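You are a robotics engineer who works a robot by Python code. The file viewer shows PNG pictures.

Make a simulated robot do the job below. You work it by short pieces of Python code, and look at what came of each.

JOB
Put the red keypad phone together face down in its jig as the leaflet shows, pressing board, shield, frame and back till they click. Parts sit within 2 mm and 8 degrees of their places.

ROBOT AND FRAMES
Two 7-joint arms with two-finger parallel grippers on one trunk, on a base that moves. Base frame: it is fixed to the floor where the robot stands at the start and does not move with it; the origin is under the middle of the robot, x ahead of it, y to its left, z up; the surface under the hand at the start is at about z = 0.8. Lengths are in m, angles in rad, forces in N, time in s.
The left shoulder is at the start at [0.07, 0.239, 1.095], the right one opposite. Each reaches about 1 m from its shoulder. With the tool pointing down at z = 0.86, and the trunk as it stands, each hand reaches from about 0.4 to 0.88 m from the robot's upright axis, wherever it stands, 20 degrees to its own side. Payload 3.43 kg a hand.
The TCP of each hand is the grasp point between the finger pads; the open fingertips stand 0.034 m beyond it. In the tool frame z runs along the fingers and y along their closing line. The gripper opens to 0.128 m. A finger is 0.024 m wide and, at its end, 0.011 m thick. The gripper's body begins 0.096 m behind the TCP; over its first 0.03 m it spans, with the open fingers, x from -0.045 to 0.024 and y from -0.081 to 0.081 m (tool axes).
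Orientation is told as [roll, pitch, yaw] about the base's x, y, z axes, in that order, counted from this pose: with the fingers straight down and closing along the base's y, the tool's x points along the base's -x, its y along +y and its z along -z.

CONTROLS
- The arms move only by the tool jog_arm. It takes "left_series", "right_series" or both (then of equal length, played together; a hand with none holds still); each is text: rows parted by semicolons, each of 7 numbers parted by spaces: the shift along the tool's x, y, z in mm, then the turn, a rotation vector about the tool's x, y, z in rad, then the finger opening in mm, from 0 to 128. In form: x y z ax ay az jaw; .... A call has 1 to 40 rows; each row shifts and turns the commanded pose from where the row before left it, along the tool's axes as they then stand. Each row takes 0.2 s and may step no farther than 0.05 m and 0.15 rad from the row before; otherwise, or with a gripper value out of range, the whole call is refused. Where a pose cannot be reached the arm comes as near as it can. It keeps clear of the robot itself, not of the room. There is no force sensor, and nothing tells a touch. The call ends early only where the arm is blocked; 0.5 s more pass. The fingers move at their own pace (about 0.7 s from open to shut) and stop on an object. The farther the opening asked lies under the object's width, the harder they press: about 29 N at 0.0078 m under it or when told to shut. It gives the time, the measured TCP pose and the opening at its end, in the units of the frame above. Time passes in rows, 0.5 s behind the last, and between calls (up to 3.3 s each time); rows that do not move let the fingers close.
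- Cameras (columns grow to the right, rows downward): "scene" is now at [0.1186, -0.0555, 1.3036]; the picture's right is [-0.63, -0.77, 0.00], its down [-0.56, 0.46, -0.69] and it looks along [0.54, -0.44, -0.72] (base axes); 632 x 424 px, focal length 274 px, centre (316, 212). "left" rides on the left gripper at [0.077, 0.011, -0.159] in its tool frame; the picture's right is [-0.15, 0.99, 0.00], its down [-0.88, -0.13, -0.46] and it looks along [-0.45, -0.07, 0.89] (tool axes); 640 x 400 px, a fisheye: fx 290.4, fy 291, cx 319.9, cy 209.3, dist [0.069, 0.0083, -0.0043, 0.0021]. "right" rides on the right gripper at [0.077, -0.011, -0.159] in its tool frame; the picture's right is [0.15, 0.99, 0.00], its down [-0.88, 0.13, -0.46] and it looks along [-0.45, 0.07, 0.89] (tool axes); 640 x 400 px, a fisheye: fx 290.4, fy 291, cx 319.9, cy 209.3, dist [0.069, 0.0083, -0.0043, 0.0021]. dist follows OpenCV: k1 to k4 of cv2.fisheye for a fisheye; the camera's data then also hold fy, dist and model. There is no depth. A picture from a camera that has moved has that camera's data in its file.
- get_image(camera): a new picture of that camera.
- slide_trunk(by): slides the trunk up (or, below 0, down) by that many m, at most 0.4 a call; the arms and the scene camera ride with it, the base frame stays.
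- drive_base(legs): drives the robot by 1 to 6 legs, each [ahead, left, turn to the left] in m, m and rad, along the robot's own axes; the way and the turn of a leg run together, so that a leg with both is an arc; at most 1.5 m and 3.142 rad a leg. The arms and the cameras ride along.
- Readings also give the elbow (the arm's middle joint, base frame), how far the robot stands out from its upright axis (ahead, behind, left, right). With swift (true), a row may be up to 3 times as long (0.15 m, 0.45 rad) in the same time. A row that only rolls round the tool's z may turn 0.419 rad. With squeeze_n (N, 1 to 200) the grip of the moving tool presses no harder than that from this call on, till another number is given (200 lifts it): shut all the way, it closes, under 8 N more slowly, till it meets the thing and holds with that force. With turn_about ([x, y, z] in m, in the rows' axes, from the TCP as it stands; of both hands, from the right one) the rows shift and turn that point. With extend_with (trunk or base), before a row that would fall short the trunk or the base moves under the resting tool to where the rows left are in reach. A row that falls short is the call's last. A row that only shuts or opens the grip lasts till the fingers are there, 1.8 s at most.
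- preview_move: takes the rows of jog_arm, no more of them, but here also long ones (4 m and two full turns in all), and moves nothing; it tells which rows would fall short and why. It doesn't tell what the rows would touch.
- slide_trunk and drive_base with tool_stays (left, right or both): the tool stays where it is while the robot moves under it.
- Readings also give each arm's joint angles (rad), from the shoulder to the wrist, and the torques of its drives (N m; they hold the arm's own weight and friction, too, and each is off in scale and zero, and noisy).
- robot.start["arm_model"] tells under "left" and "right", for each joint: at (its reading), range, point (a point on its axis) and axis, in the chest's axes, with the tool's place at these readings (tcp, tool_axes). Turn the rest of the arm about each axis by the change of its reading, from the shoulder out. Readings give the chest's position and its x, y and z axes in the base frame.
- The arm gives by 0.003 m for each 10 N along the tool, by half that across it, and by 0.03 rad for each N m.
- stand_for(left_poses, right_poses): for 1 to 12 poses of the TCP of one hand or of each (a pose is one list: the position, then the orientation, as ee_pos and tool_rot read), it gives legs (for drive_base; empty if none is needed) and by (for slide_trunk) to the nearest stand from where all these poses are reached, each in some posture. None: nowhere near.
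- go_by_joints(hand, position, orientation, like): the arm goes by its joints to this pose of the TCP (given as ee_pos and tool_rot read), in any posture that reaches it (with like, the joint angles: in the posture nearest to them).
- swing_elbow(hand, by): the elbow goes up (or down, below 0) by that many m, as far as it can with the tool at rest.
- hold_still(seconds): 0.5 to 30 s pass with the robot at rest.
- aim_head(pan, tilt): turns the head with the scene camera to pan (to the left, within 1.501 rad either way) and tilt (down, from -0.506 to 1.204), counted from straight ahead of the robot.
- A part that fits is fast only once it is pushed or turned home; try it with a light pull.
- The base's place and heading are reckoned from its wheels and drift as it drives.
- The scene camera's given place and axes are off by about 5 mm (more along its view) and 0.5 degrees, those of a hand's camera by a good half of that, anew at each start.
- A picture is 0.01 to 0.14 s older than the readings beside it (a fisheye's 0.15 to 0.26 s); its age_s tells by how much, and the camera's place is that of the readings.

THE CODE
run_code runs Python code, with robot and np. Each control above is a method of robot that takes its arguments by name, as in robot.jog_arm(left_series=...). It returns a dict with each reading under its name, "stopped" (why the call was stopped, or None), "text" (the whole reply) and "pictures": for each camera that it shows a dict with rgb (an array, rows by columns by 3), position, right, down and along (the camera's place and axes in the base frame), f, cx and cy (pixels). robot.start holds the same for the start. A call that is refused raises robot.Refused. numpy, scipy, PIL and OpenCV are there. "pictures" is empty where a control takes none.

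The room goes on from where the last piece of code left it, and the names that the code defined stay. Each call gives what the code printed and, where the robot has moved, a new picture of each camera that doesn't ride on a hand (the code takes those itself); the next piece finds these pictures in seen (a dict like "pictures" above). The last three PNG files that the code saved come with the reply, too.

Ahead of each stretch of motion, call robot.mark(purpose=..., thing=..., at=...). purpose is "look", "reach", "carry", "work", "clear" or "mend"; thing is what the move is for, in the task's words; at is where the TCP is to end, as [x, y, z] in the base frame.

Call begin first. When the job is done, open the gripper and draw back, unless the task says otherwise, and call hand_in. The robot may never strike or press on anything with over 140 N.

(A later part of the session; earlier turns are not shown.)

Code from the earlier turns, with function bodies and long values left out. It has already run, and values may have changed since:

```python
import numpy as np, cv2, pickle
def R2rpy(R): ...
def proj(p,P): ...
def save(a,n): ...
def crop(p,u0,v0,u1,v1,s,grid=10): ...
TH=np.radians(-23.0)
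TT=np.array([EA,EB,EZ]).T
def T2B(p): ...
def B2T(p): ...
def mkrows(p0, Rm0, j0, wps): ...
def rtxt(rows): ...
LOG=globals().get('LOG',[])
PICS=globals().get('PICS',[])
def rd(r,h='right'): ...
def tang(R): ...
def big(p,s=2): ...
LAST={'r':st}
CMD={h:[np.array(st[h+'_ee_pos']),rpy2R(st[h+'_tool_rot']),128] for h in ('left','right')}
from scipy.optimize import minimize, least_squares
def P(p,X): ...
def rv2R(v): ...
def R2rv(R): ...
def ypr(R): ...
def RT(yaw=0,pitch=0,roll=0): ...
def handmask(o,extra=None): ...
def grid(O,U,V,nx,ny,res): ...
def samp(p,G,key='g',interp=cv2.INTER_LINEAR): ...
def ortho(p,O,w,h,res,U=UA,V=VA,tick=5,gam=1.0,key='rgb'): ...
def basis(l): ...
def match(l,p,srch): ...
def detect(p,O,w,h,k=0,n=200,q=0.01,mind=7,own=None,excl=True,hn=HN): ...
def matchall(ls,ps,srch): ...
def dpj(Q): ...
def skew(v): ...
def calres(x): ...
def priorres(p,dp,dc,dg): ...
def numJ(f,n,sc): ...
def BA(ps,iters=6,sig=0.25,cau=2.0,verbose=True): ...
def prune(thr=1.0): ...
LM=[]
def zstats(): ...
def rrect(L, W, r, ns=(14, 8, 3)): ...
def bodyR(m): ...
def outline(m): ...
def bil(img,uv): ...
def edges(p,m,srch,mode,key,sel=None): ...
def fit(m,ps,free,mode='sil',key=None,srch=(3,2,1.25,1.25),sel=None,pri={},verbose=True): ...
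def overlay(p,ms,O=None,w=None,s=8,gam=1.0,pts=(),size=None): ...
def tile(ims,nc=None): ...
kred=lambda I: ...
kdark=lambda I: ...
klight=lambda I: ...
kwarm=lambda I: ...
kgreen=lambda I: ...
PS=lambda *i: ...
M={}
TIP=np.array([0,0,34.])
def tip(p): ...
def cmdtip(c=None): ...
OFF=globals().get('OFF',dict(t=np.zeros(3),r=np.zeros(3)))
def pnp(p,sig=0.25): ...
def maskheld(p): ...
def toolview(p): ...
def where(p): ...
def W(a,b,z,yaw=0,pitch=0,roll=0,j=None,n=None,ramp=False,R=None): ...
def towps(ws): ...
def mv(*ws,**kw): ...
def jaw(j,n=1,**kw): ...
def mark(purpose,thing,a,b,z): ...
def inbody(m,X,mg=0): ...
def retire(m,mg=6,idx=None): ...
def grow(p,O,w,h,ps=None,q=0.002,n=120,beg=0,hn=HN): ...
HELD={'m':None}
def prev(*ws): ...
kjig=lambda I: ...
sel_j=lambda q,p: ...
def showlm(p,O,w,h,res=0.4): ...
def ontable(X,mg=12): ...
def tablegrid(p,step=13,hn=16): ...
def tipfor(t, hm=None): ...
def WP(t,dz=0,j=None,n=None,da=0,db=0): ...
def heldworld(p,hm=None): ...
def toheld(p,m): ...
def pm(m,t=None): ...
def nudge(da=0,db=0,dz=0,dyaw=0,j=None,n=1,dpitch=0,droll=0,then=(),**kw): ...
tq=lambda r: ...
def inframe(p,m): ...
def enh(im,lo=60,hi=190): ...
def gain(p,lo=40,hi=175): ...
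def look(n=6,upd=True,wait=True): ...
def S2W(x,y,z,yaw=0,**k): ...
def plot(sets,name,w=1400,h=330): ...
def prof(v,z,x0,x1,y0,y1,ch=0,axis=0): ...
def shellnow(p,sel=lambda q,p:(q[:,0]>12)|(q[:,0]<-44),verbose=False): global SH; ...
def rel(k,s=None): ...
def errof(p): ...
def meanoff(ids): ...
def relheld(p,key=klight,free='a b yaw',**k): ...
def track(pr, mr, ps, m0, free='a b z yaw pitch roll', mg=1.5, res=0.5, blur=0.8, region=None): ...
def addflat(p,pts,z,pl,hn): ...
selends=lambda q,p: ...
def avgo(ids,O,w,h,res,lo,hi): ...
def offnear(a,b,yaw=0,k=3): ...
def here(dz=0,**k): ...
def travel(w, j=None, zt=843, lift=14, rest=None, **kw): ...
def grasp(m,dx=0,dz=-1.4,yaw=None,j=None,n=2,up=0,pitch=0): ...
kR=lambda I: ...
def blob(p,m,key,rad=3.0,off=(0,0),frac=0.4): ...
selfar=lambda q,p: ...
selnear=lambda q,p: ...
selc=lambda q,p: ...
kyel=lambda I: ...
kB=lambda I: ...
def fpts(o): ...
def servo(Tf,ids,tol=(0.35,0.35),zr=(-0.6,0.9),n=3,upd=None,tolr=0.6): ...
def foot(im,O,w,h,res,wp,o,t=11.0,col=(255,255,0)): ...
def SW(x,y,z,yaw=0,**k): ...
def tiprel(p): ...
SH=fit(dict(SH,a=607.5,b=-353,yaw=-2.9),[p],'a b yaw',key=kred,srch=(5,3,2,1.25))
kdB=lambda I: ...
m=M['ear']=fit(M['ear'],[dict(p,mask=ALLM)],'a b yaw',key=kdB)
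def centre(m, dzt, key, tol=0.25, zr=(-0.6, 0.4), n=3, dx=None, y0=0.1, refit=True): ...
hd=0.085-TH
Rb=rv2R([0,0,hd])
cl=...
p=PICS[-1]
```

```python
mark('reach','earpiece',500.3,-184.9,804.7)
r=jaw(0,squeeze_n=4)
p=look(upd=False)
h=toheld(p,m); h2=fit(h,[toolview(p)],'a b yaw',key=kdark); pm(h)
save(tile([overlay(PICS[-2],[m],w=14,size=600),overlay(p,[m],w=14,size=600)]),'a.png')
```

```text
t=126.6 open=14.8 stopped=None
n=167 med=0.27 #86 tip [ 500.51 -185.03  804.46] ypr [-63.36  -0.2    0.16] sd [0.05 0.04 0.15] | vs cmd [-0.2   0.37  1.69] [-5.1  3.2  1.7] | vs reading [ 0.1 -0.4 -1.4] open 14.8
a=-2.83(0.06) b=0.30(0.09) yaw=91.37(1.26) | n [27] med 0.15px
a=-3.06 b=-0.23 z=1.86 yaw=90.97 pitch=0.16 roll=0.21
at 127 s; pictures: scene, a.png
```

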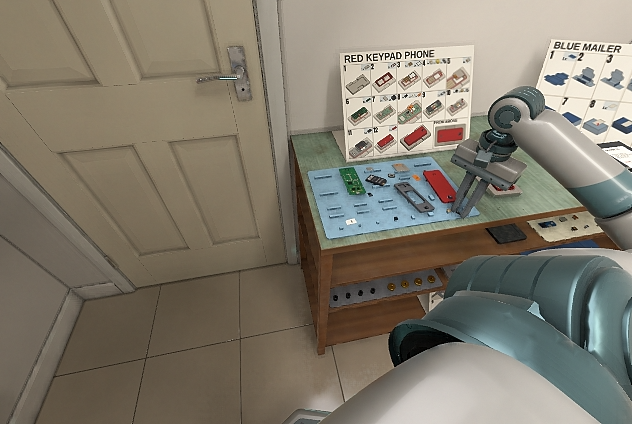

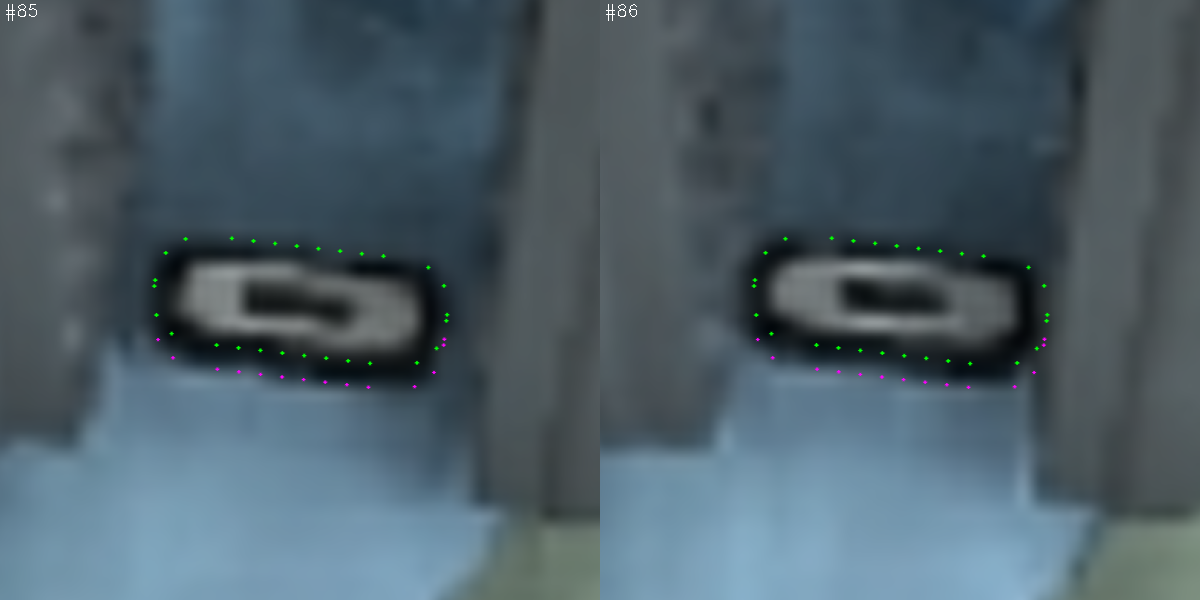

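```python
HELD['m']=dict(h2,pitch=0,roll=0,yaw=91.0); retire(m)
SH=shellnow(PICS[74],verbose=True) if False else SH
T=S2W(53.7,0,1.0+1.86,90)
x,R=tipfor(T); print(x,ypr(R))
offnear(x[0],x[1],ypr(R)[0],k=4); print(OFF)
mark('carry','earpiece',*x)
# lift with the offset of the present place, then cross
w=WP(T,dz=4); w['yawto']=ypr(R)[0]
r=travel(w,zt=840,lift=14)
p=look(upd=False)
shellnow(p,verbose=True); tiprel(p)
hh=fit(HELD['m'],[toolview(p)],'a b yaw',key=kdark)
save(tile([big(p,1),overlay(p,[heldworld(p),SH],O=tip(p)[0],w=35,size=700)]),'a.png')
```

```text
[ 663.63416278 -356.90545674  819.27854033] [-4.17077649  0.          0.        ]
{'t': array([-0.13492412, -0.45919755,  1.25789349]), 'r': array([-0.00075024,  0.00736975, -0.0015823 ])}
t=130.1 rows=12 err=[1.  0.7 1.8] open=14.8 q=[-0.857, 1.419, 1.059, 1.152, 1.396, -1.703, 0.007]
n=233 med=0.09 #87 tip [ 665.25 -357.55  822.8 ] ypr [-4.25 -0.1  -0.23] sd [0.02 0.03 0.03] | vs cmd [ 1.49 -1.1   0.78] [-5.   5.9 -3. ] | vs reading [ 0.3 -1.1 -0.8] open 14.8
a=607.10(0.05) b=-353.78(0.03) yaw=-3.30(0.05) | n [57] med 0.06px
tip in shell frame [58.27 -0.41  4.52]
a=-2.76(0.07) b=0.19(0.10) yaw=90.45(1.27) | n [26] med 0.20px
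at 131 s; pictures: scene, a.png
```

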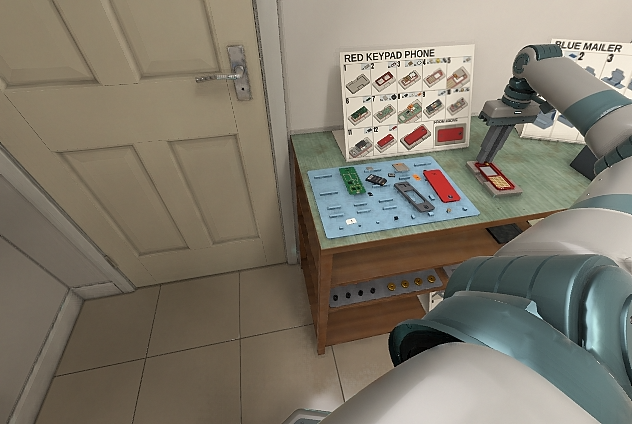

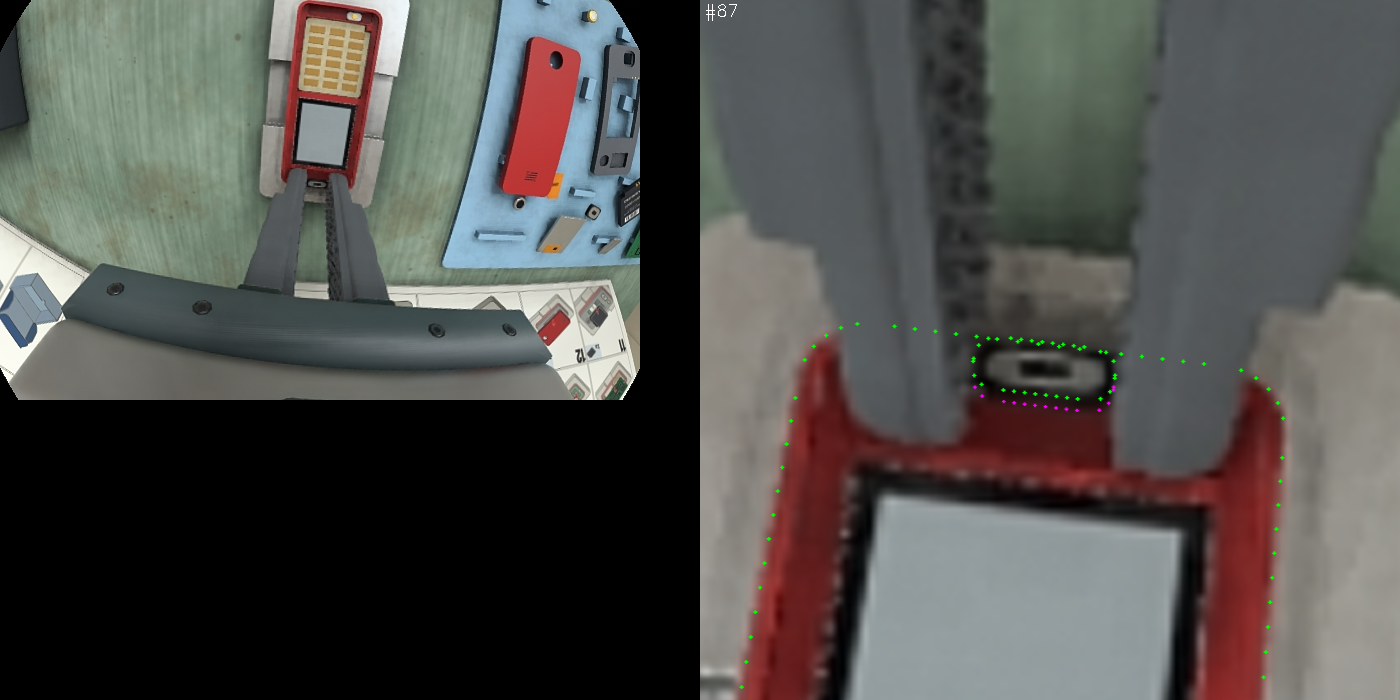

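```python
HELD['m']=dict(HELD['m'],a=-2.8,b=0.22,yaw=90.8)
def Tf(): return tipfor(S2W(53.7,0,0.9+1.86,90))
e=errof(p); OFF['t']=e[0]*0.8+0.2*OFF['t']; OFF['r']=e[1]
x,R=Tf(); print(x)
mv(W(*x,R=R)); p=look(upd=False); shellnow(p,verbose=True); tiprel(p); rel(heldworld(p))
ids=[p['idx']-1,p['idx']]
```

```text
[ 663.48865934 -357.29272601  819.17854033]
t=131.3 rows=1 err=[ 2.3 -0.5  2.3] open=14.8 q=[-0.857, 1.412, 1.056, 1.154, 1.401, -1.696, -0.003]
n=235 med=0.08 #88 tip [ 663.67 -357.32  818.92] ypr [-3.76 -0.13  0.26] sd [0.02 0.03 0.03] | vs cmd [ 1.34 -1.    0.62] [-0.5  3.4  2.9] | vs reading [-0.7 -0.5 -1.4] open 14.8
a=607.11(0.04) b=-353.80(0.04) yaw=-3.29(0.05) | n [58] med 0.07px
tip in shell frame [56.67 -0.26  0.64]
in shell frame [ 5.387e+01 -3.000e-02  2.500e+00] yaw 90.34 pitch -0.26 roll -0.13
at 132 s; pictures: scene
```

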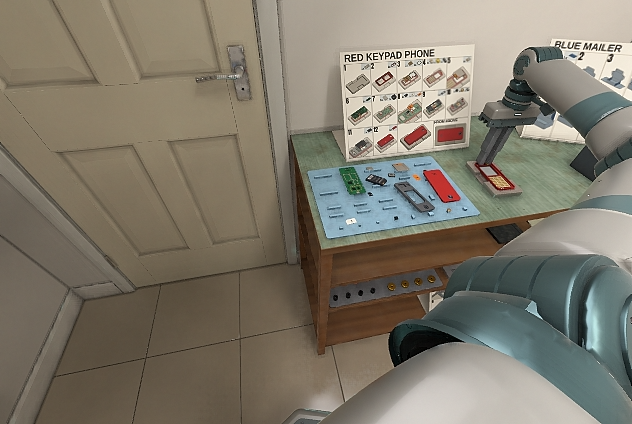

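```python
ims=[]
for i in (70,74,87,88):
    q=inframe(PICS[i],SH); ims.append(ortho(q,np.array([50,0,-5.9]),36,30,0.06,tick=2,gam=0.7))
save(tile(ims,2),'a.png')
for i in (87,88):
    print(i); fit(dict(SH),[PICS[i]],'a b yaw',key=kred,sel=lambda q,p:(q[:,0]>12)); fit(dict(SH),[PICS[i]],'a b yaw L W',key=kred,sel=lambda q,p:(q[:,0]>12)|(q[:,0]<-44))
for i in range(60,88): 
    q=PICS[i]
    if q.get('cam')=='right': print(i,tip(q)[0].round(0),ypr(tip(q)[1])[0].round(0),end=' | ')
```

```text
87
a=606.71(0.86) b=-353.73(0.14) yaw=-3.36(0.20) | n [31] med 0.05px
a=607.15(0.43) b=-353.79(0.04) yaw=-3.29(0.05) L=121.55(0.85) W=51.74(0.07) | n [57] med 0.06px
88
a=607.11(9.98) b=-353.80(0.58) yaw=-3.29(0.21) | n [29] med 0.06px
a=607.11(4.46) b=-353.80(0.26) yaw=-3.30(0.05) L=121.43(8.94) W=51.74(0.07) | n [58] med 0.06px
60 [ 556. -338.  819.] 0.0 | 61 [509.  77. 821.] 0.0 | 62 [511.  77. 811.] 0.0 | 63 [512.  77. 811.] 0.0 | 64 [ 664. -362.  826.] 1.0 | 65 [ 665. -360.  819.] 0.0 | 66 [ 665. -359.  819.] 0.0 | 67 [ 664. -360.  818.] 0.0 | 68 [ 665. -360.  819.] 0.0 | 69 [ 665. -360.  819.] 0.0 | 70 [ 664. -360.  819.] 0.0 | 71 [ 663. -361.  820.] 0.0 | 72 [ 664. -360.  820.] 0.0 | 73 [ 641. -358.  815.] 0.0 | 74 [ 646. -358.  815.] 0.0 | 75 [ 644. -356.  829.] 0.0 | 76 [ 611. -305.  838.] -16.0 | 77 [ 498. -185.  818.] -64.0 | 78 [ 501. -185.  804.] -63.0 | 79 [ 501. -185.  804.] -63.0 | 80 [ 501. -184.  804.] -63.0 | 81 [ 501. -185.  804.] -63.0 | 82 [ 499. -185.  804.] -63.0 | 83 [ 499. -185.  804.] -63.0 | 84 [ 501. -185.  804.] -63.0 | 85 [ 500. -185.  805.] -63.0 | 86 [ 501. -185.  804.] -63.0 | 87 [ 665. -358.  823.] -4.0 |
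at 132 s; pictures: a.png
```

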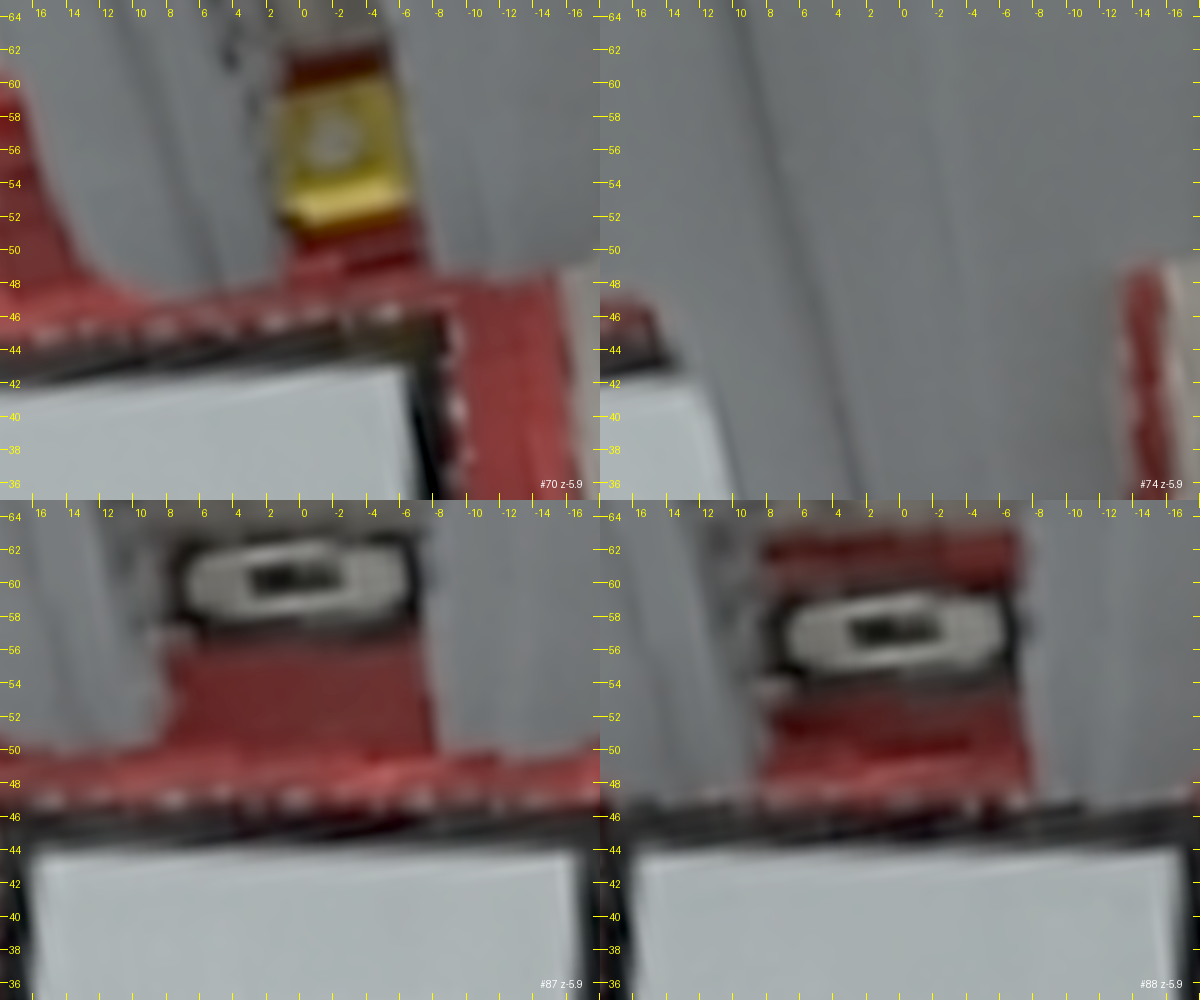

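```python
def moments(p,m,key,L,Wd,frac=0.5,res=0.1):
    G=grid([0,0,0],np.array([1.,0,0]),np.array([0,1.,0]),int(L/res),int(Wd/res),res)
    I=key(samp(p,G@bodyR(m).T+[m['a'],m['b'],m['z']],'rgb',cv2.INTER_CUBIC).astype(float))
    lo,hi=np.percentile(I,10),np.percentile(I,95); B=(I>lo+frac*(hi-lo)).astype(np.uint8)
    n,lab,st,_=cv2.connectedComponentsWithStats(B); k=1+st[1:,4].argmax(); B=(lab==k).astype(np.uint8)
    c,_=cv2.findContours(B,cv2.RETR_EXTERNAL,cv2.CHAIN_APPROX_NONE); B[:]=0; cv2.fillPoly(B,c,1)
    q=G[B>0][:,:2]; mu=q.mean(0); w,v=np.linalg.eigh(np.cov(q.T)); ang=np.degrees(np.arctan(v[1,1]/v[0,1]))
    return mu.round(2),round(ang,2),np.sqrt(12*w[::-1]).round(2)
for i in (86,87,88): print(i,moments(toolview(PICS[i]),HELD['m'],klight,14.2,6.4))
for i in (84,85): print(i,moments(PICS[i],m,klight,14.2,6.4))
```

```text
86 (array([0.11, 0.21]), np.float64(1.47), array([10.89,  3.64]))
87 (array([-0.23,  0.2 ]), np.float64(1.19), array([10.91,  3.66]))
88 (array([-0.23,  0.18]), np.float64(1.46), array([10.94,  3.69]))
84 (array([0.28, 0.19]), np.float64(-1.06), array([10.99,  3.65]))
85 (array([0.1 , 0.23]), np.float64(-1.05), array([10.9 ,  3.66]))
at 132 s; pictures: none, as the robot has not moved
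```

```python
mark('clear','earpiece',663.7,-357.3,819)
jaw(19)
HELD['m']=None
p=look(upd=False)
q=inframe(p,SH); save(ortho(q,np.array([50,0,-4.3]),36,30,0.05,tick=2,gam=0.7),'a.png')
```

```text
t=132.2 open=18.9 stopped=None
n=232 med=0.08 #89 tip [ 663.03 -357.37  818.42] ypr [-3.77 -0.06  0.27] sd [0.02 0.03 0.03] | vs cmd [ 0.7  -1.05  0.11] [-0.3  4.5  2.8] | vs reading [-0.6 -0.9 -1. ] open 18.9
at 133 s; pictures: scene, a.png
```

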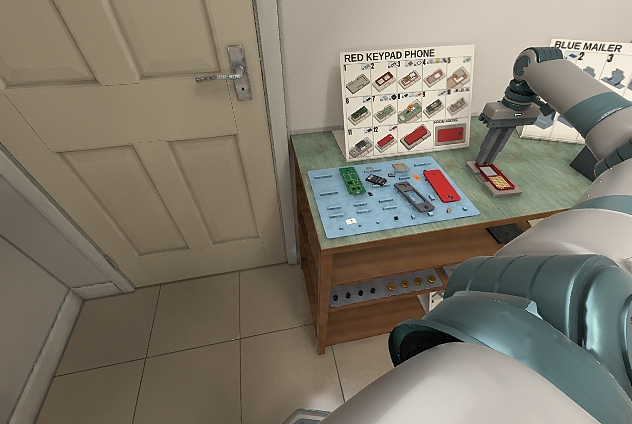

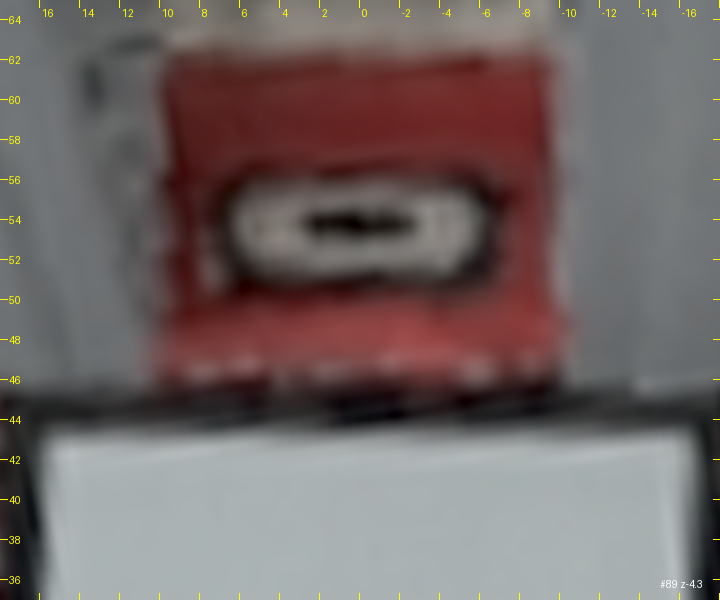

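```python
p=look(upd=False,wait=False)
E=S2W(53.7,0,-4.3,90,L=14.7,W=5.8,r=2.4,h=1.5)
print(moments(p,E,klight,14.2,6.4))
save(ortho(inframe(p,SH),np.array([50,0,-4.3]),36,30,0.06,tick=2,gam=0.7),'a.png')
ims=[]
for q in PICS:
    if q.get('cam')=='right' and 'C' in q:
        uv=P(q,np.array([703,-113,808.])); d=np.linalg.norm(q['C']-[703,-113,808])
        if 20<uv[0]<620 and 15<uv[1]<385 and q['mask'][int(uv[1]),int(uv[0])]: ims.append((round(d),q['idx'],(q['C']-[703,-113,808]).round()))
print(sorted(ims,key=lambda x:x[0]))
```

```text
n=231 med=0.08 #90 tip [ 663.02 -357.37  818.42] ypr [-3.76 -0.06  0.27] sd [0.02 0.03 0.03] | vs cmd [ 0.7  -1.05  0.11] [-0.3  4.5  2.8] | vs reading [-0.6 -0.9 -1. ] open 18.9
(array([-0.01,  0.14]), np.float64(-0.08), array([10.82,  3.78]))
[(303, 78, array([-243.,   -7.,  181.])), (303, 79, array([-243.,   -7.,  181.])), (304, 80, array([-244.,   -7.,  181.])), (304, 81, array([-245.,   -7.,  181.])), (304, 84, array([-244.,   -7.,  181.])), (305, 83, array([-246.,   -8.,  181.])), (305, 85, array([-245.,   -7.,  182.])), (305, 86, array([-245.,   -7.,  181.])), (306, 82, array([-246.,   -8.,  181.])), (310, 8, array([-164.,   88.,  249.])), (314, 77, array([-245.,   -6.,  196.])), (316, 13, array([-110.,  228.,  189.])), (316, 14, array([-111.,  230.,  186.])), (320, 11, array([-130.,  170.,  238.])), (321, 9, array([-130.,  171.,  239.])), (326, 76, array([-168., -179.,  215.])), (334, 12, array([-107.,  227.,  220.])), (337, 87, array([-115., -246.,  200.])), (337, 88, array([-117., -248.,  196.])), (337, 89, array([-117., -249.,  196.])), (337, 90, array([-117., -249.,  196.])), (341, 66, array([-115., -255.,  196.])), (342, 65, array([-114., -256.,  196.])), (342, 67, array([-115., -256.,  196.])), (342, 68, array([-115., -256.,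  196.])), (342, 69, array([-115., -256.,  196.])), (343, 70, array([-115., -256.,  197.])), (343, 72, array([-116., -256.,  197.])), (344, 71, array([-116., -257.,  197.])), (345, 74, array([-134., -254.,  192.])), (347, 52, array([-150., -243.,  196.])), (347, 53, array([-150., -243.,  197.])), (347, 73, array([-139., -254.,  192.])), (348, 64, array([-115., -258.,  203.])), (350, 51, array([-150., -242.,  203.])), (352, 75, array([-135., -251.,  206.])), (357, 16, array([-170., -242.,  199.])), (364, 23, array([-174., -242.,  208.])), (366, 24, array([-173., -242.,  212.]))]
at 133 s; pictures: a.png
```

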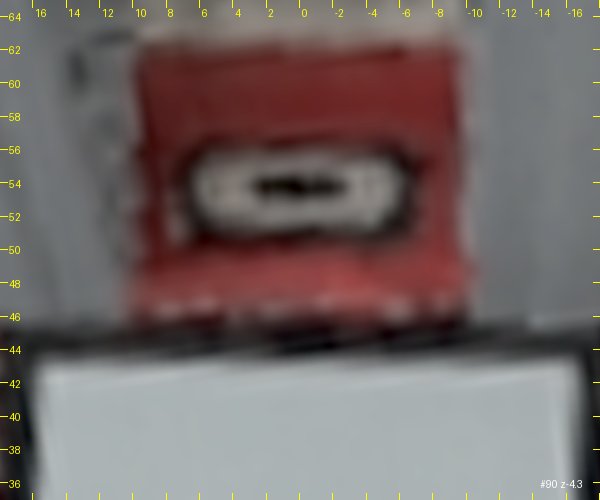

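```python
ims=[overlay(PICS[i],[],O=[703,-113,808],w=48,size=480) for i in (8,11,13,76,77,90)]
save(tile(ims,3),'a.png')
save(ortho(PICS[8],np.array([690,-90,806.]),220,120,0.2,tick=10),'b.png')
```

```text
at 133 s; pictures: a.png, b.png
```

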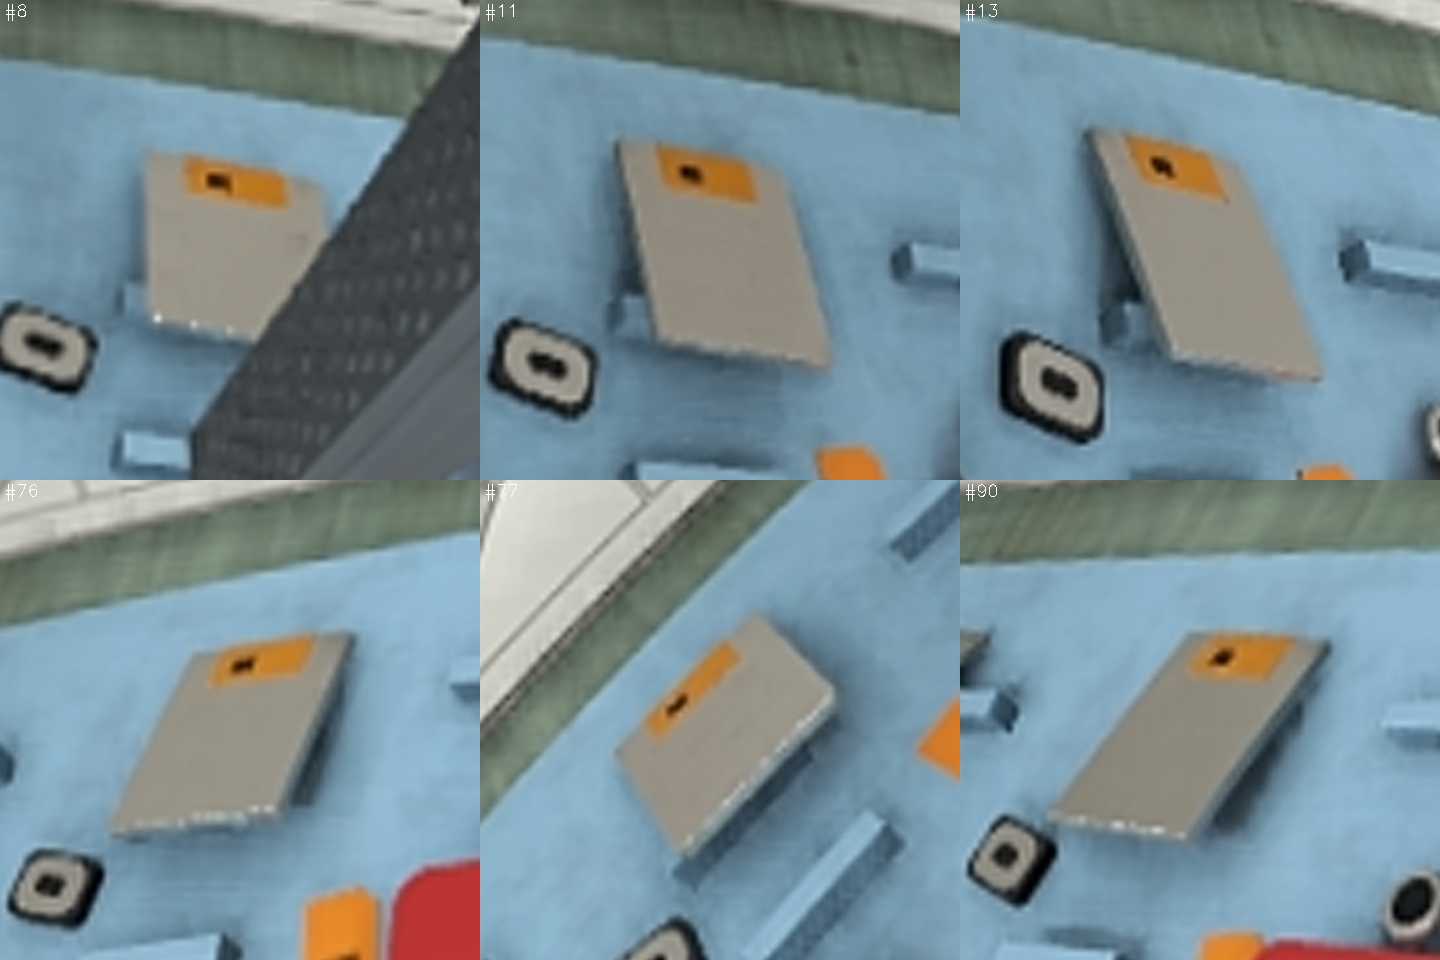

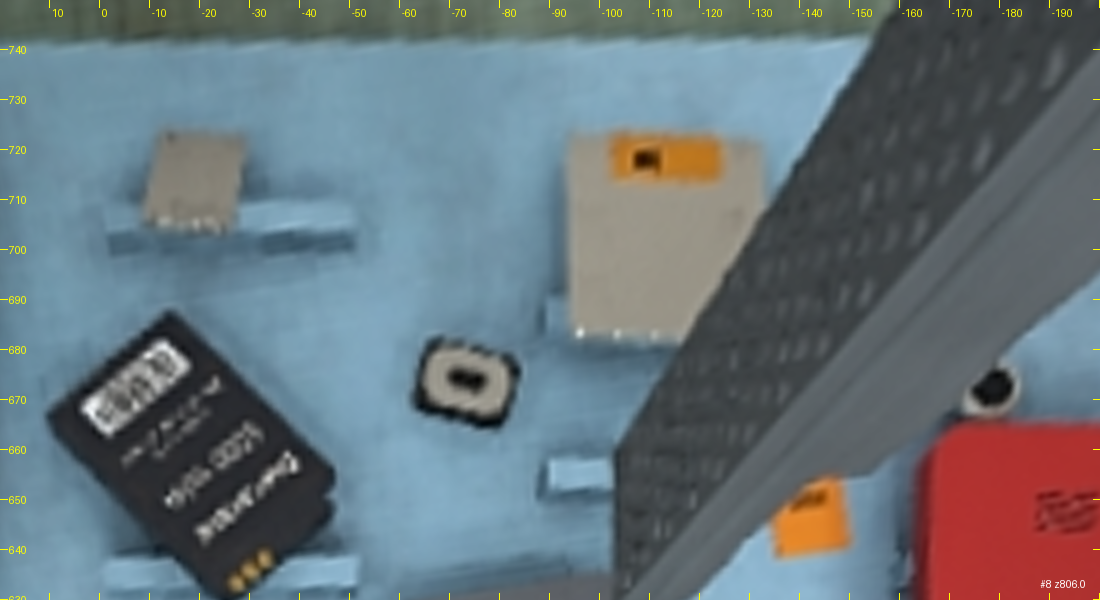

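```python
ps=PS(11,13,76,77,85,90,24,12)
D=dict(a=700,b=-111.5,z=810.5,L=46,W=38,h=2.5,r=0.8,yaw=0,pitch=12,roll=0)
D=fit(D,ps,'a b z yaw pitch',key=kwarm,mode='top',srch=(5,3,2))
D=fit(D,ps,'a b z yaw pitch roll L W',key=kwarm,mode='top',srch=(2,1.5,1.25))
D2=fit(D,ps,'a b z yaw pitch roll L W h',key=kwarm,mode='sil',srch=(2,1.5,1.25))
save(tile([overlay(q,[D2],w=36,size=480) for q in ps[:6]],3),'a.png')
```

```text
a=699.87(0.06) b=-112.52(0.06) z=809.26(0.06) yaw=-1.84(0.20) pitch=9.35(0.11) | n [56, 56, 55, 56, 56, 56, 52, 56] med 0.53px
a=700.02(0.06) b=-112.43(0.03) z=809.25(0.05) yaw=-2.25(0.15) pitch=10.70(0.18) roll=-0.62(0.12) L=47.21(0.18) W=39.61(0.07) | n [56, 55, 54, 56, 56, 56, 50, 55] med 0.28px
a=700.21(0.07) b=-112.59(0.04) z=809.86(0.07) yaw=-2.16(0.16) pitch=11.20(0.17) roll=-0.25(0.12) L=45.90(0.19) W=38.74(0.11) h=1.75(0.12) | n [56, 56, 56, 56, 56, 56, 53, 56] med 0.26px
at 133 s; pictures: a.png
```

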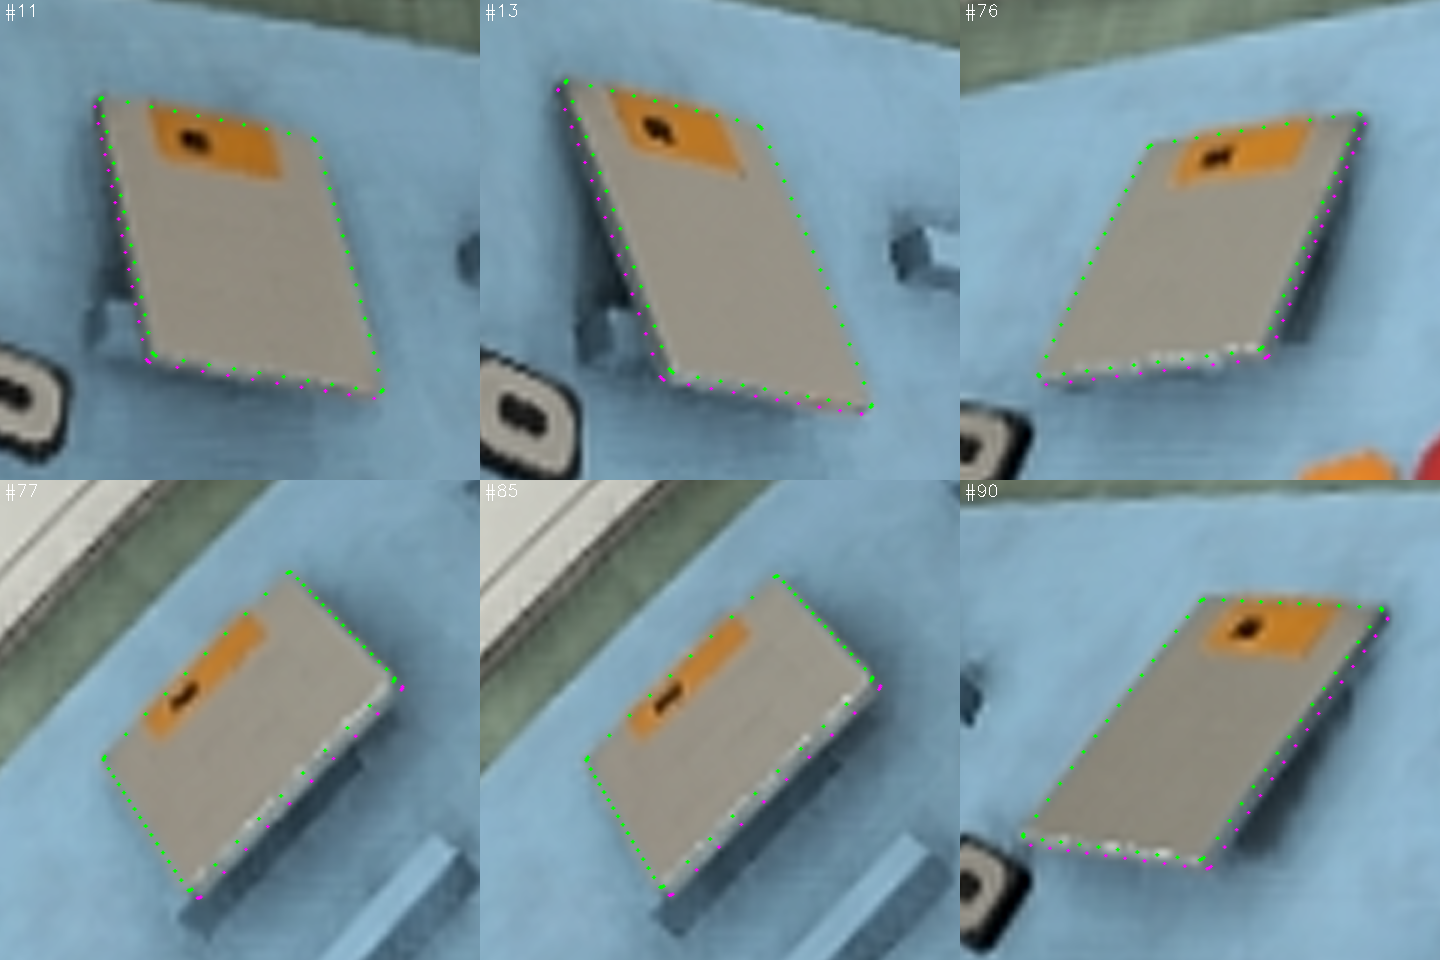

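```python
M['disp']=D=dict(D2,h=2.55,W=38.2,L=46)
am=robot.start['arm_model']['right']
print(am if not isinstance(am,dict) else {k:v for k,v in am.items()})
print(LAST['r']['text'])
```

```text
{'at': [0.00925, 2.0354, 0.16825, 1.76592, 2.05984, -1.63782, 0.24993], 'range': [[-1.15192, 2.96706], [-0.40143, 2.56563], [-2.56563, 2.56563], [0.03491, 2.51327], [-2.86234, 2.86234], [-2.00713, 2.00713], [-3.00197, 3.00197]], 'point': [[0.0663, -0.1609, 0.0009], [0.0663, -0.2371, 0.0011], [0.0656, -0.3519, 0.0589], [0.096, -0.6172, 0.1991], [0.2062, -0.6187, 0.2223], [0.4274, -0.5621, 0.2387], [0.4277, -0.5623, 0.1837]], 'axis': [[0.0, -1.0, 0.0021], [-0.9999, 0.0, -0.0126], [-0.0057, -0.8931, 0.4499], [-0.1786, 0.4436, 0.8783], [0.9663, 0.2472, 0.0717], [0.2475, -0.9689, 0.0047], [0.0057, -0.0034, -1.0]], 'slides': [False, False, False, False, False, False, False], 'tcp': [0.4287, -0.5629, 0.0027], 'tool_axes': [[-1.0, -0.0001, -0.0057], [-0.0001, 1.0, -0.0034], [0.0057, -0.0034, -1.0]]}
t: 132.8
left_ee_pos: [0.6035, 0.5209, 1.0818]
left_tool_rot: [0.002, 0.001, 0.089]
left_opening: 0.1279
left_joint angles: [2.002, 0.735, -1.553, 1.808, -1.183, 1.787, -2.021]
left_joint torques: [16.16, -2.64, 15.49, -2.27, 0.05, 0.03, 0.17]
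left_elbow: [0.4068, 0.7876, 1.2357]
right_ee_pos: [0.4714, -0.5874, 0.8532]
right_tool_rot: [0.006, 0.0, -0.467]
right_opening: 0.0189
right_joint angles: [-0.857, 1.412, 1.054, 1.154, 1.401, -1.698, -0.003]
right_joint torques: [5.6, 20.98, 8.45, 3.39, 0.2, -0.42, -0.13]
right_elbow: [0.1826, -0.4028, 1.0537]
trunk travel left (down, up): [-0.572, 0.368]
robot x, y, heading: [0.0705, 0.2519, 0.085]
stands out: [0.603, 0.299, 0.572, 0.941]
chest position: [0.0767, 0.2513, 1.0914]
chest axes: [[0.9961, 0.0879, -0.0027], [-0.0879, 0.9961, 0.0016], [0.0029, -0.0014, 1.0]]
head pan, tilt: [-0.688, 0.801]
at 133 s; pictures: none, as the robot has not moved
```

```python
def FK(q,r=None):
    r=r or LAST['r']; R=np.eye(3); t=np.zeros(3); pts=[]
    for i in range(7):
        a=np.array(am['axis'][i]); c=np.array(am['point'][i]); pts.append(R@c+t)
        Ri=rv2R(a/np.linalg.norm(a)*(q[i]-am['at'][i])); t=t+R@(c-Ri@c); R=R@Ri
    Cx=np.array(r['chest axes']).T; cp=np.array(r['chest position'])
    return cp+Cx@(R@np.array(am['tcp'])+t),Cx@R@np.array(am['tool_axes']).T,[cp+Cx@x for x in pts]
t,R,pts=FK(LAST['r']['right_joint angles']); print(t,R2rpy(R),pts[3])
def IK(w,q1,q0=None,r=None):
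    Rb=TT@w['R']; tb=T2B((w['t']-w['R']@TIP)/1000); q0=np.array(q0 if q0 is not None else LAST['r']['right_joint angles'])
    def f(x):
        t,R,_=FK(np.r_[q1,x],r); return np.r_[(t-tb)*5,R2rv(R@Rb.T)]
    s=least_squares(f,q0[1:]); q=np.r_[q1,s.x]; return q,s.cost,FK(q,r)[2][3]
for q1 in (-1.1,-0.85,-0.5,-0.2,0.2,0.6,1.0):
    q,c,el=IK(W(631,-355,819,-183.3),q1,[0,1.4,1.0,1.2,1.4,-1.7,3.0]); print(q.round(2),round(c,5),el.round(3))
ws=[W(660,-350,843,-3),W(702,-113,830,-2,11),W(702,-113,808,-2,11),W(702,-113,843,-2,5),W(680,-200,843,-60),W(655,-280,843,-120),W(631,-355,843,-183.3),W(631,-355,819,-183.3)]
rows,*_=mkrows(*CMD['right'],towps(ws)); print(len(rows))
def longprev(ws):
    out=[]; p,R,j=CMD['right']
    for (p1,R1,j1,*_) in towps(ws):
        out.append(list(R.T@(p1-p)*1000)+list(R2rv(R.T@R1))+[j1]); p,R=p1,R1
    return robot.preview_move(right_series=rtxt(out))['text']
print(longprev(ws))
```

```text
[ 0.46664924 -0.58661224  0.85661457] [ 0.00347204 -0.0045472  -0.46713648] [ 0.18179841 -0.40656672  1.05392991]
[-1.1   1.35  1.26  1.27  1.43 -1.69  3.18] 0.0 [ 0.15  -0.407  1.055]
[-0.85  1.33  1.12  1.27  1.34 -1.76  3.16] 0.0 [ 0.155 -0.404  1.032]
[-0.5   1.27  0.95  1.27  1.17 -1.89  3.12] 0.0 [ 0.169 -0.398  0.995]
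[-0.2   1.2   0.87  1.27  0.96 -2.03  3.04] 0.0 [ 0.194 -0.386  0.957]
[ 0.2   1.05  0.88  1.27  0.51 -2.22  2.8 ] 0.0 [ 0.256 -0.356  0.908]
[ 0.6   0.88  1.01  1.27 -0.18 -2.28  2.35] 0.0 [ 0.35  -0.312  0.895]
[ 1.    0.74  1.22  1.27 -0.87 -2.08  1.94] 0.0 [ 0.444 -0.268  0.943]
34
every row is in reach
at 133 s; pictures: scene
```

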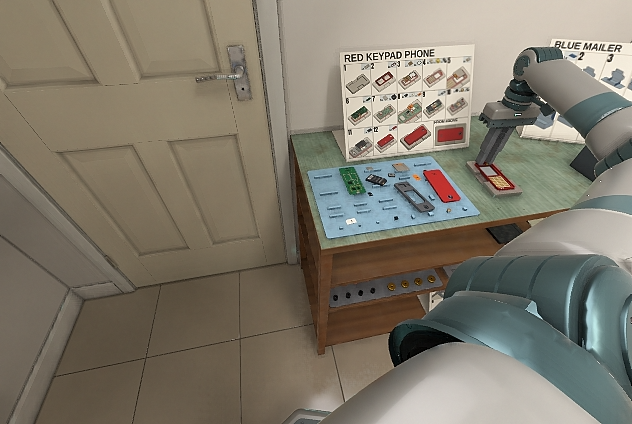

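```python
RNG=np.array(am['range'])
def scan(w,s7,q1s=(-1.1,-0.85,-0.6,-0.3,0,0.3),r=None):
    for q1 in q1s:
        q,c,el=IK(w,q1,[0,1.4,1.0,1.2,1.4,-1.7,s7],r); print('  ',q.round(2),round(c,5),'elbow',el.round(2),'margin',np.minimum(q-RNG[:,0],RNG[:,1]-q).min().round(2))
Rg=bodyR(D)@RT(180)
print(ypr(Rg))
for s7 in (3,-3):
    print('disp',s7); scan(W(703,-113,808,R=Rg),s7)
print('frame'); scan(W(574,-92,808,193),-3); scan(W(574,-92,808,193),3,(-0.85,-0.3))
print('back'); scan(W(602,-187,808,180),3,(-0.85,-0.3)); scan(W(602,-187,808,180),-3,(-0.85,-0.3))
for l in LOG[-60::6]: print((B2T(l[1])*1000).round(),tang(l[2]).round(),l[4]['right_joint angles'],l[4]['chest position'])
```

```text
[177.84386707 -11.1963804    0.25133739]
disp 3
   [-1.1   1.8   0.89  1.33  1.81 -1.56  3.6 ] 0.0 elbow [ 0.32 -0.38  1.13] margin -0.6
   [-0.85  1.88  0.49  1.33  1.95 -1.44  3.56] 0.0 elbow [ 0.33 -0.37  1.17] margin -0.56
   [-0.6   2.04 -0.    1.42  2.19 -1.18  3.48] 0.00265 elbow [ 0.33 -0.35  1.23] margin -0.48
   [-0.3   1.8  -0.    1.56  1.88 -1.29  3.64] 0.02323 elbow [ 0.26 -0.39  1.18] margin -0.63
   [ 0.    1.54 -0.    1.59  1.62 -1.55  3.69] 0.03272 elbow [ 0.23 -0.4   1.08] margin -0.69
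   [ 0.3   1.28 -0.    1.53  1.35 -1.89  3.66] 0.01772 elbow [ 0.27 -0.38  0.98] margin -0.65
disp -3
   [-1.1   1.8   0.89  1.33  1.81 -1.56 -2.68] 0.0 elbow [ 0.32 -0.38  1.13] margin 0.05
   [-0.85  1.88  0.49  1.33  1.95 -1.44 -2.72] 0.0 elbow [ 0.33 -0.37  1.17] margin 0.28
   [-0.6   2.04 -0.    1.42  2.19 -1.18 -2.8 ] 0.00265 elbow [ 0.33 -0.35  1.23] margin 0.2
   [-0.3   1.8  -0.    1.56  1.88 -1.29 -2.65] 0.02323 elbow [ 0.26 -0.39  1.18] margin 0.35
   [ 0.    1.54 -0.    1.59  1.62 -1.55 -2.59] 0.03272 elbow [ 0.23 -0.4   1.08] margin 0.41
   [ 0.3   1.28 -0.    1.53  1.35 -1.89 -2.63] 0.01772 elbow [ 0.27 -0.38  0.98] margin 0.11
frame
   [-1.1   1.4   1.13  2.03  1.51 -1.63 -2.57] 0.0 elbow [ 0.17 -0.41  1.06] margin 0.05
   [-0.85  1.37  0.93  2.03  1.49 -1.69 -2.58] 0.0 elbow [ 0.17 -0.41  1.04] margin 0.3
   [-0.6   1.33  0.75  2.03  1.45 -1.78 -2.59] 0.0 elbow [ 0.17 -0.4   1.01] margin 0.22
   [-0.3   1.21  0.59  2.03  1.37 -1.96 -2.62] 0.0 elbow [ 0.19 -0.39  0.96] margin 0.05
   [ 0.    1.    0.54  2.03  1.19 -2.25 -2.72] 0.0 elbow [ 0.22 -0.35  0.88] margin -0.25
   [ 0.3   0.7   0.63  2.03  0.69 -2.62 -3.12] 0.0 elbow [ 0.31 -0.26  0.8 ] margin -0.61
   [-0.85  1.37  0.93  2.03  1.49 -1.69  3.7 ] 0.0 elbow [ 0.17 -0.41  1.04] margin -0.7
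   [-0.3   1.21  0.59  2.03  1.37 -1.96  3.66] 0.0 elbow [ 0.19 -0.39  0.96] margin -0.66
back
   [-0.85  1.3   1.01  1.79  1.43 -1.75  3.63] 0.0 elbow [ 0.15 -0.4   1.02] margin -0.62
   [-0.3   1.15  0.75  1.79  1.23 -2.04  3.55] 0.0 elbow [ 0.18 -0.38  0.94] margin -0.55
   [-0.85  1.3   1.01  1.79  1.43 -1.75 -2.66] 0.0 elbow [ 0.15 -0.4   1.02] margin 0.26
   [-0.3   1.15  0.75  1.79  1.23 -2.04 -2.73] 0.0 elbow [ 0.18 -0.38  0.94] margin -0.03
[670. 125. 847.] [ 1. -0.  0.] [-0.909, 2.11, 0.621, 1.833, 1.808, -1.15, 1.079] [0.0781, 0.2521, 1.0902]
[ 607. -345.  843.] [-0. -1. -0.] [-0.768, 1.225, 1.143, 1.421, 1.257, -1.847, 0.0] [0.0764, 0.2511, 1.0899]
[ 579. -347.  861.] [ 0. -0.  0.] [-0.773, 1.173, 1.227, 1.491, 1.237, -1.936, -0.003] [0.0768, 0.2521, 1.0942]
[ 578. -346.  853.] [ 0. -0. -0.] [-0.77, 1.164, 1.21, 1.496, 1.234, -1.922, 0.0] [0.0768, 0.2521, 1.0942]
[ 579. -347.  853.] [ 0. -0. -0.] [-0.768, 1.164, 1.211, 1.496, 1.234, -1.925, 0.0] [0.0768, 0.2521, 1.0942]
[561. 122. 843.] [ 0. -0.  0.] [-0.866, 1.96, 0.674, 2.196, 1.637, -1.234, 1.375] [0.0783, 0.2532, 1.0913]
[ 556. -338.  858.] [ 0. -0. -0.] [-0.841, 1.134, 1.285, 1.578, 1.264, -1.953, 0.038] [0.0773, 0.2517, 1.0926]
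[ 664. -360.  851.] [ 0. -0.  0.] [-0.682, 1.398, 0.935, 1.143, 1.347, -1.73, -0.086] [0.0775, 0.2522, 1.0936]
[ 646. -358.  847.] [ 0. -1. -0.] [-0.675, 1.332, 0.993, 1.225, 1.286, -1.78, -0.072] [0.077, 0.2525, 1.0936]
[ 500. -186.  835.] [-63.  -0.   0.] [-0.838, 1.044, 1.161, 2.107, 1.381, -1.944, 1.639] [0.0764, 0.252, 1.0921]
at 133 s; pictures: none, as the robot has not moved
```

```python
s=robot.get_image(camera='scene')['pictures']['scene']
ims=[s['rgb'].astype(float)]+[robot.get_image(camera='scene')['pictures']['scene']['rgb'].astype(float) for _ in range(3)]
s=dict(s,rgb=np.mean(ims,0).astype(np.uint8))
im=crop(s,440,30,600,200,6)
pm_,Rm,o=rd(LAST['r'])
for v,c in (((77,-11,-159),(0,255,0)),((110,-11,-159),(255,0,0)),((0,0,34),(0,255,255)),((24,81,-96),(255,255,0)),((24,-81,-96),(255,255,0))):
    uv=proj(s,pm_+Rm@np.array(v)/1000); cv2.circle(im,(int((uv[0]-440+.5)*6),int((uv[1]-30+.5)*6)),5,c,-1)
save(im,'a.png')
l=robot.get_image(camera='left')['pictures']['left']; save(l['rgb'],'b.png')
```

```text
at 133 s; pictures: a.png, b.png
```

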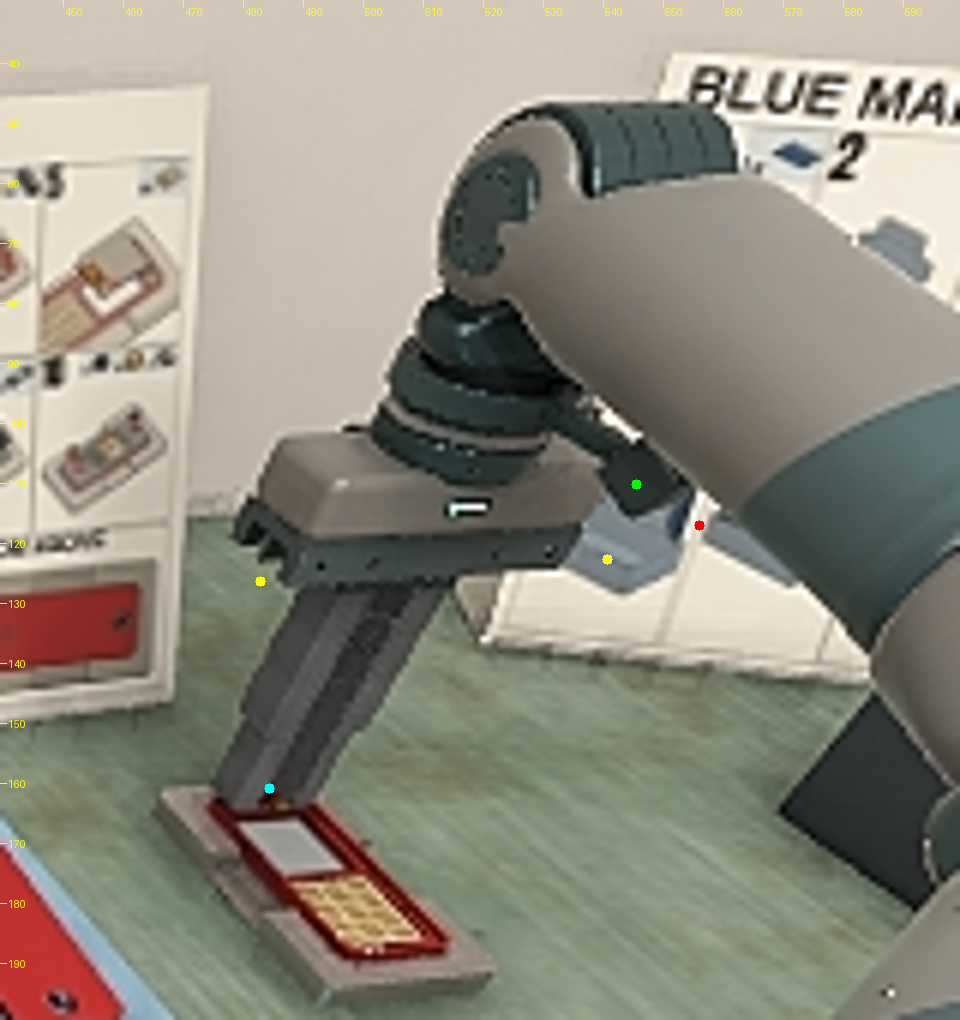

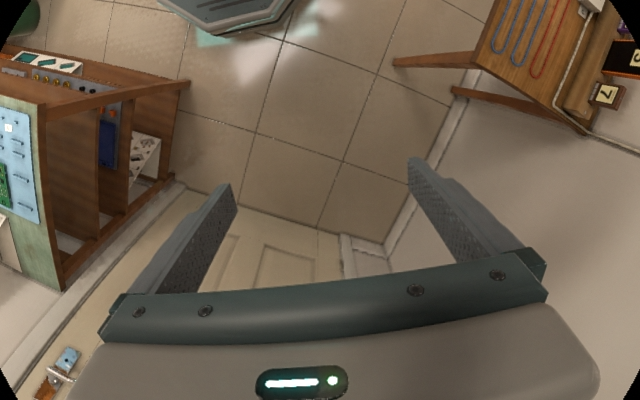

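```python
X=np.array([l['X'] for l in LM if l['k']==1 and l.get('sd',9)<1.5]); c=np.linalg.lstsq(np.c_[np.ones(len(X)),X[:,1]+113,X[:,2]-992],X[:,0],rcond=None)[0]; print('leaflet a at b=-113,z=992',c, X[:,2].max())
def G(m,dx=0,dy=0,dz=-2.2,flip=0,up=0,j=None,n=2):
    # tip pose square to the (tilted) part m
    Rb=bodyR(m); c=np.array([m['a'],m['b'],m['z']])+Rb@[dx,dy,dz+up]; w=W(*c,R=Rb@RT(flip),j=j,n=n); w['yawto']=m['yaw']+flip; return w
assert c[0]>864
w=G(D,2,0,-2.2,180,up=11,j=47)
mark('reach','display',*G(D,2,0,-2.2,180)['t'])
OFF['t']=np.array([0.7,-1.0,0.3])
r=travel(w,j=47,zt=846,lift=14)
p=look(upd=False)
save(tile([big(p,1),overlay(p,[D],w=45,size=700)]),'a.png')
```

```text
leaflet a at b=-113,z=992 [ 8.76677503e+02 -5.89398558e-03  5.76330263e-01] 1043.1028606228301
t=139.0 rows=28 err=[0.  1.9 1. ] open=46.5 q=[-0.902, 1.829, 0.661, 1.358, 1.869, -1.532, -2.681]
n=68 med=0.28 #91 tip [ 704.57 -110.35  817.4 ] ypr [ 1.7802e+02 -1.1350e+01  1.7000e-01] sd [0.04 0.05 0.05] | vs cmd [ 1.4   1.34 -0.4 ] [-3.5  8.6 -0.3] | vs reading [ 0.6 -0.2 -1.1] open 46.5
at 139 s; pictures: scene, a.png
```

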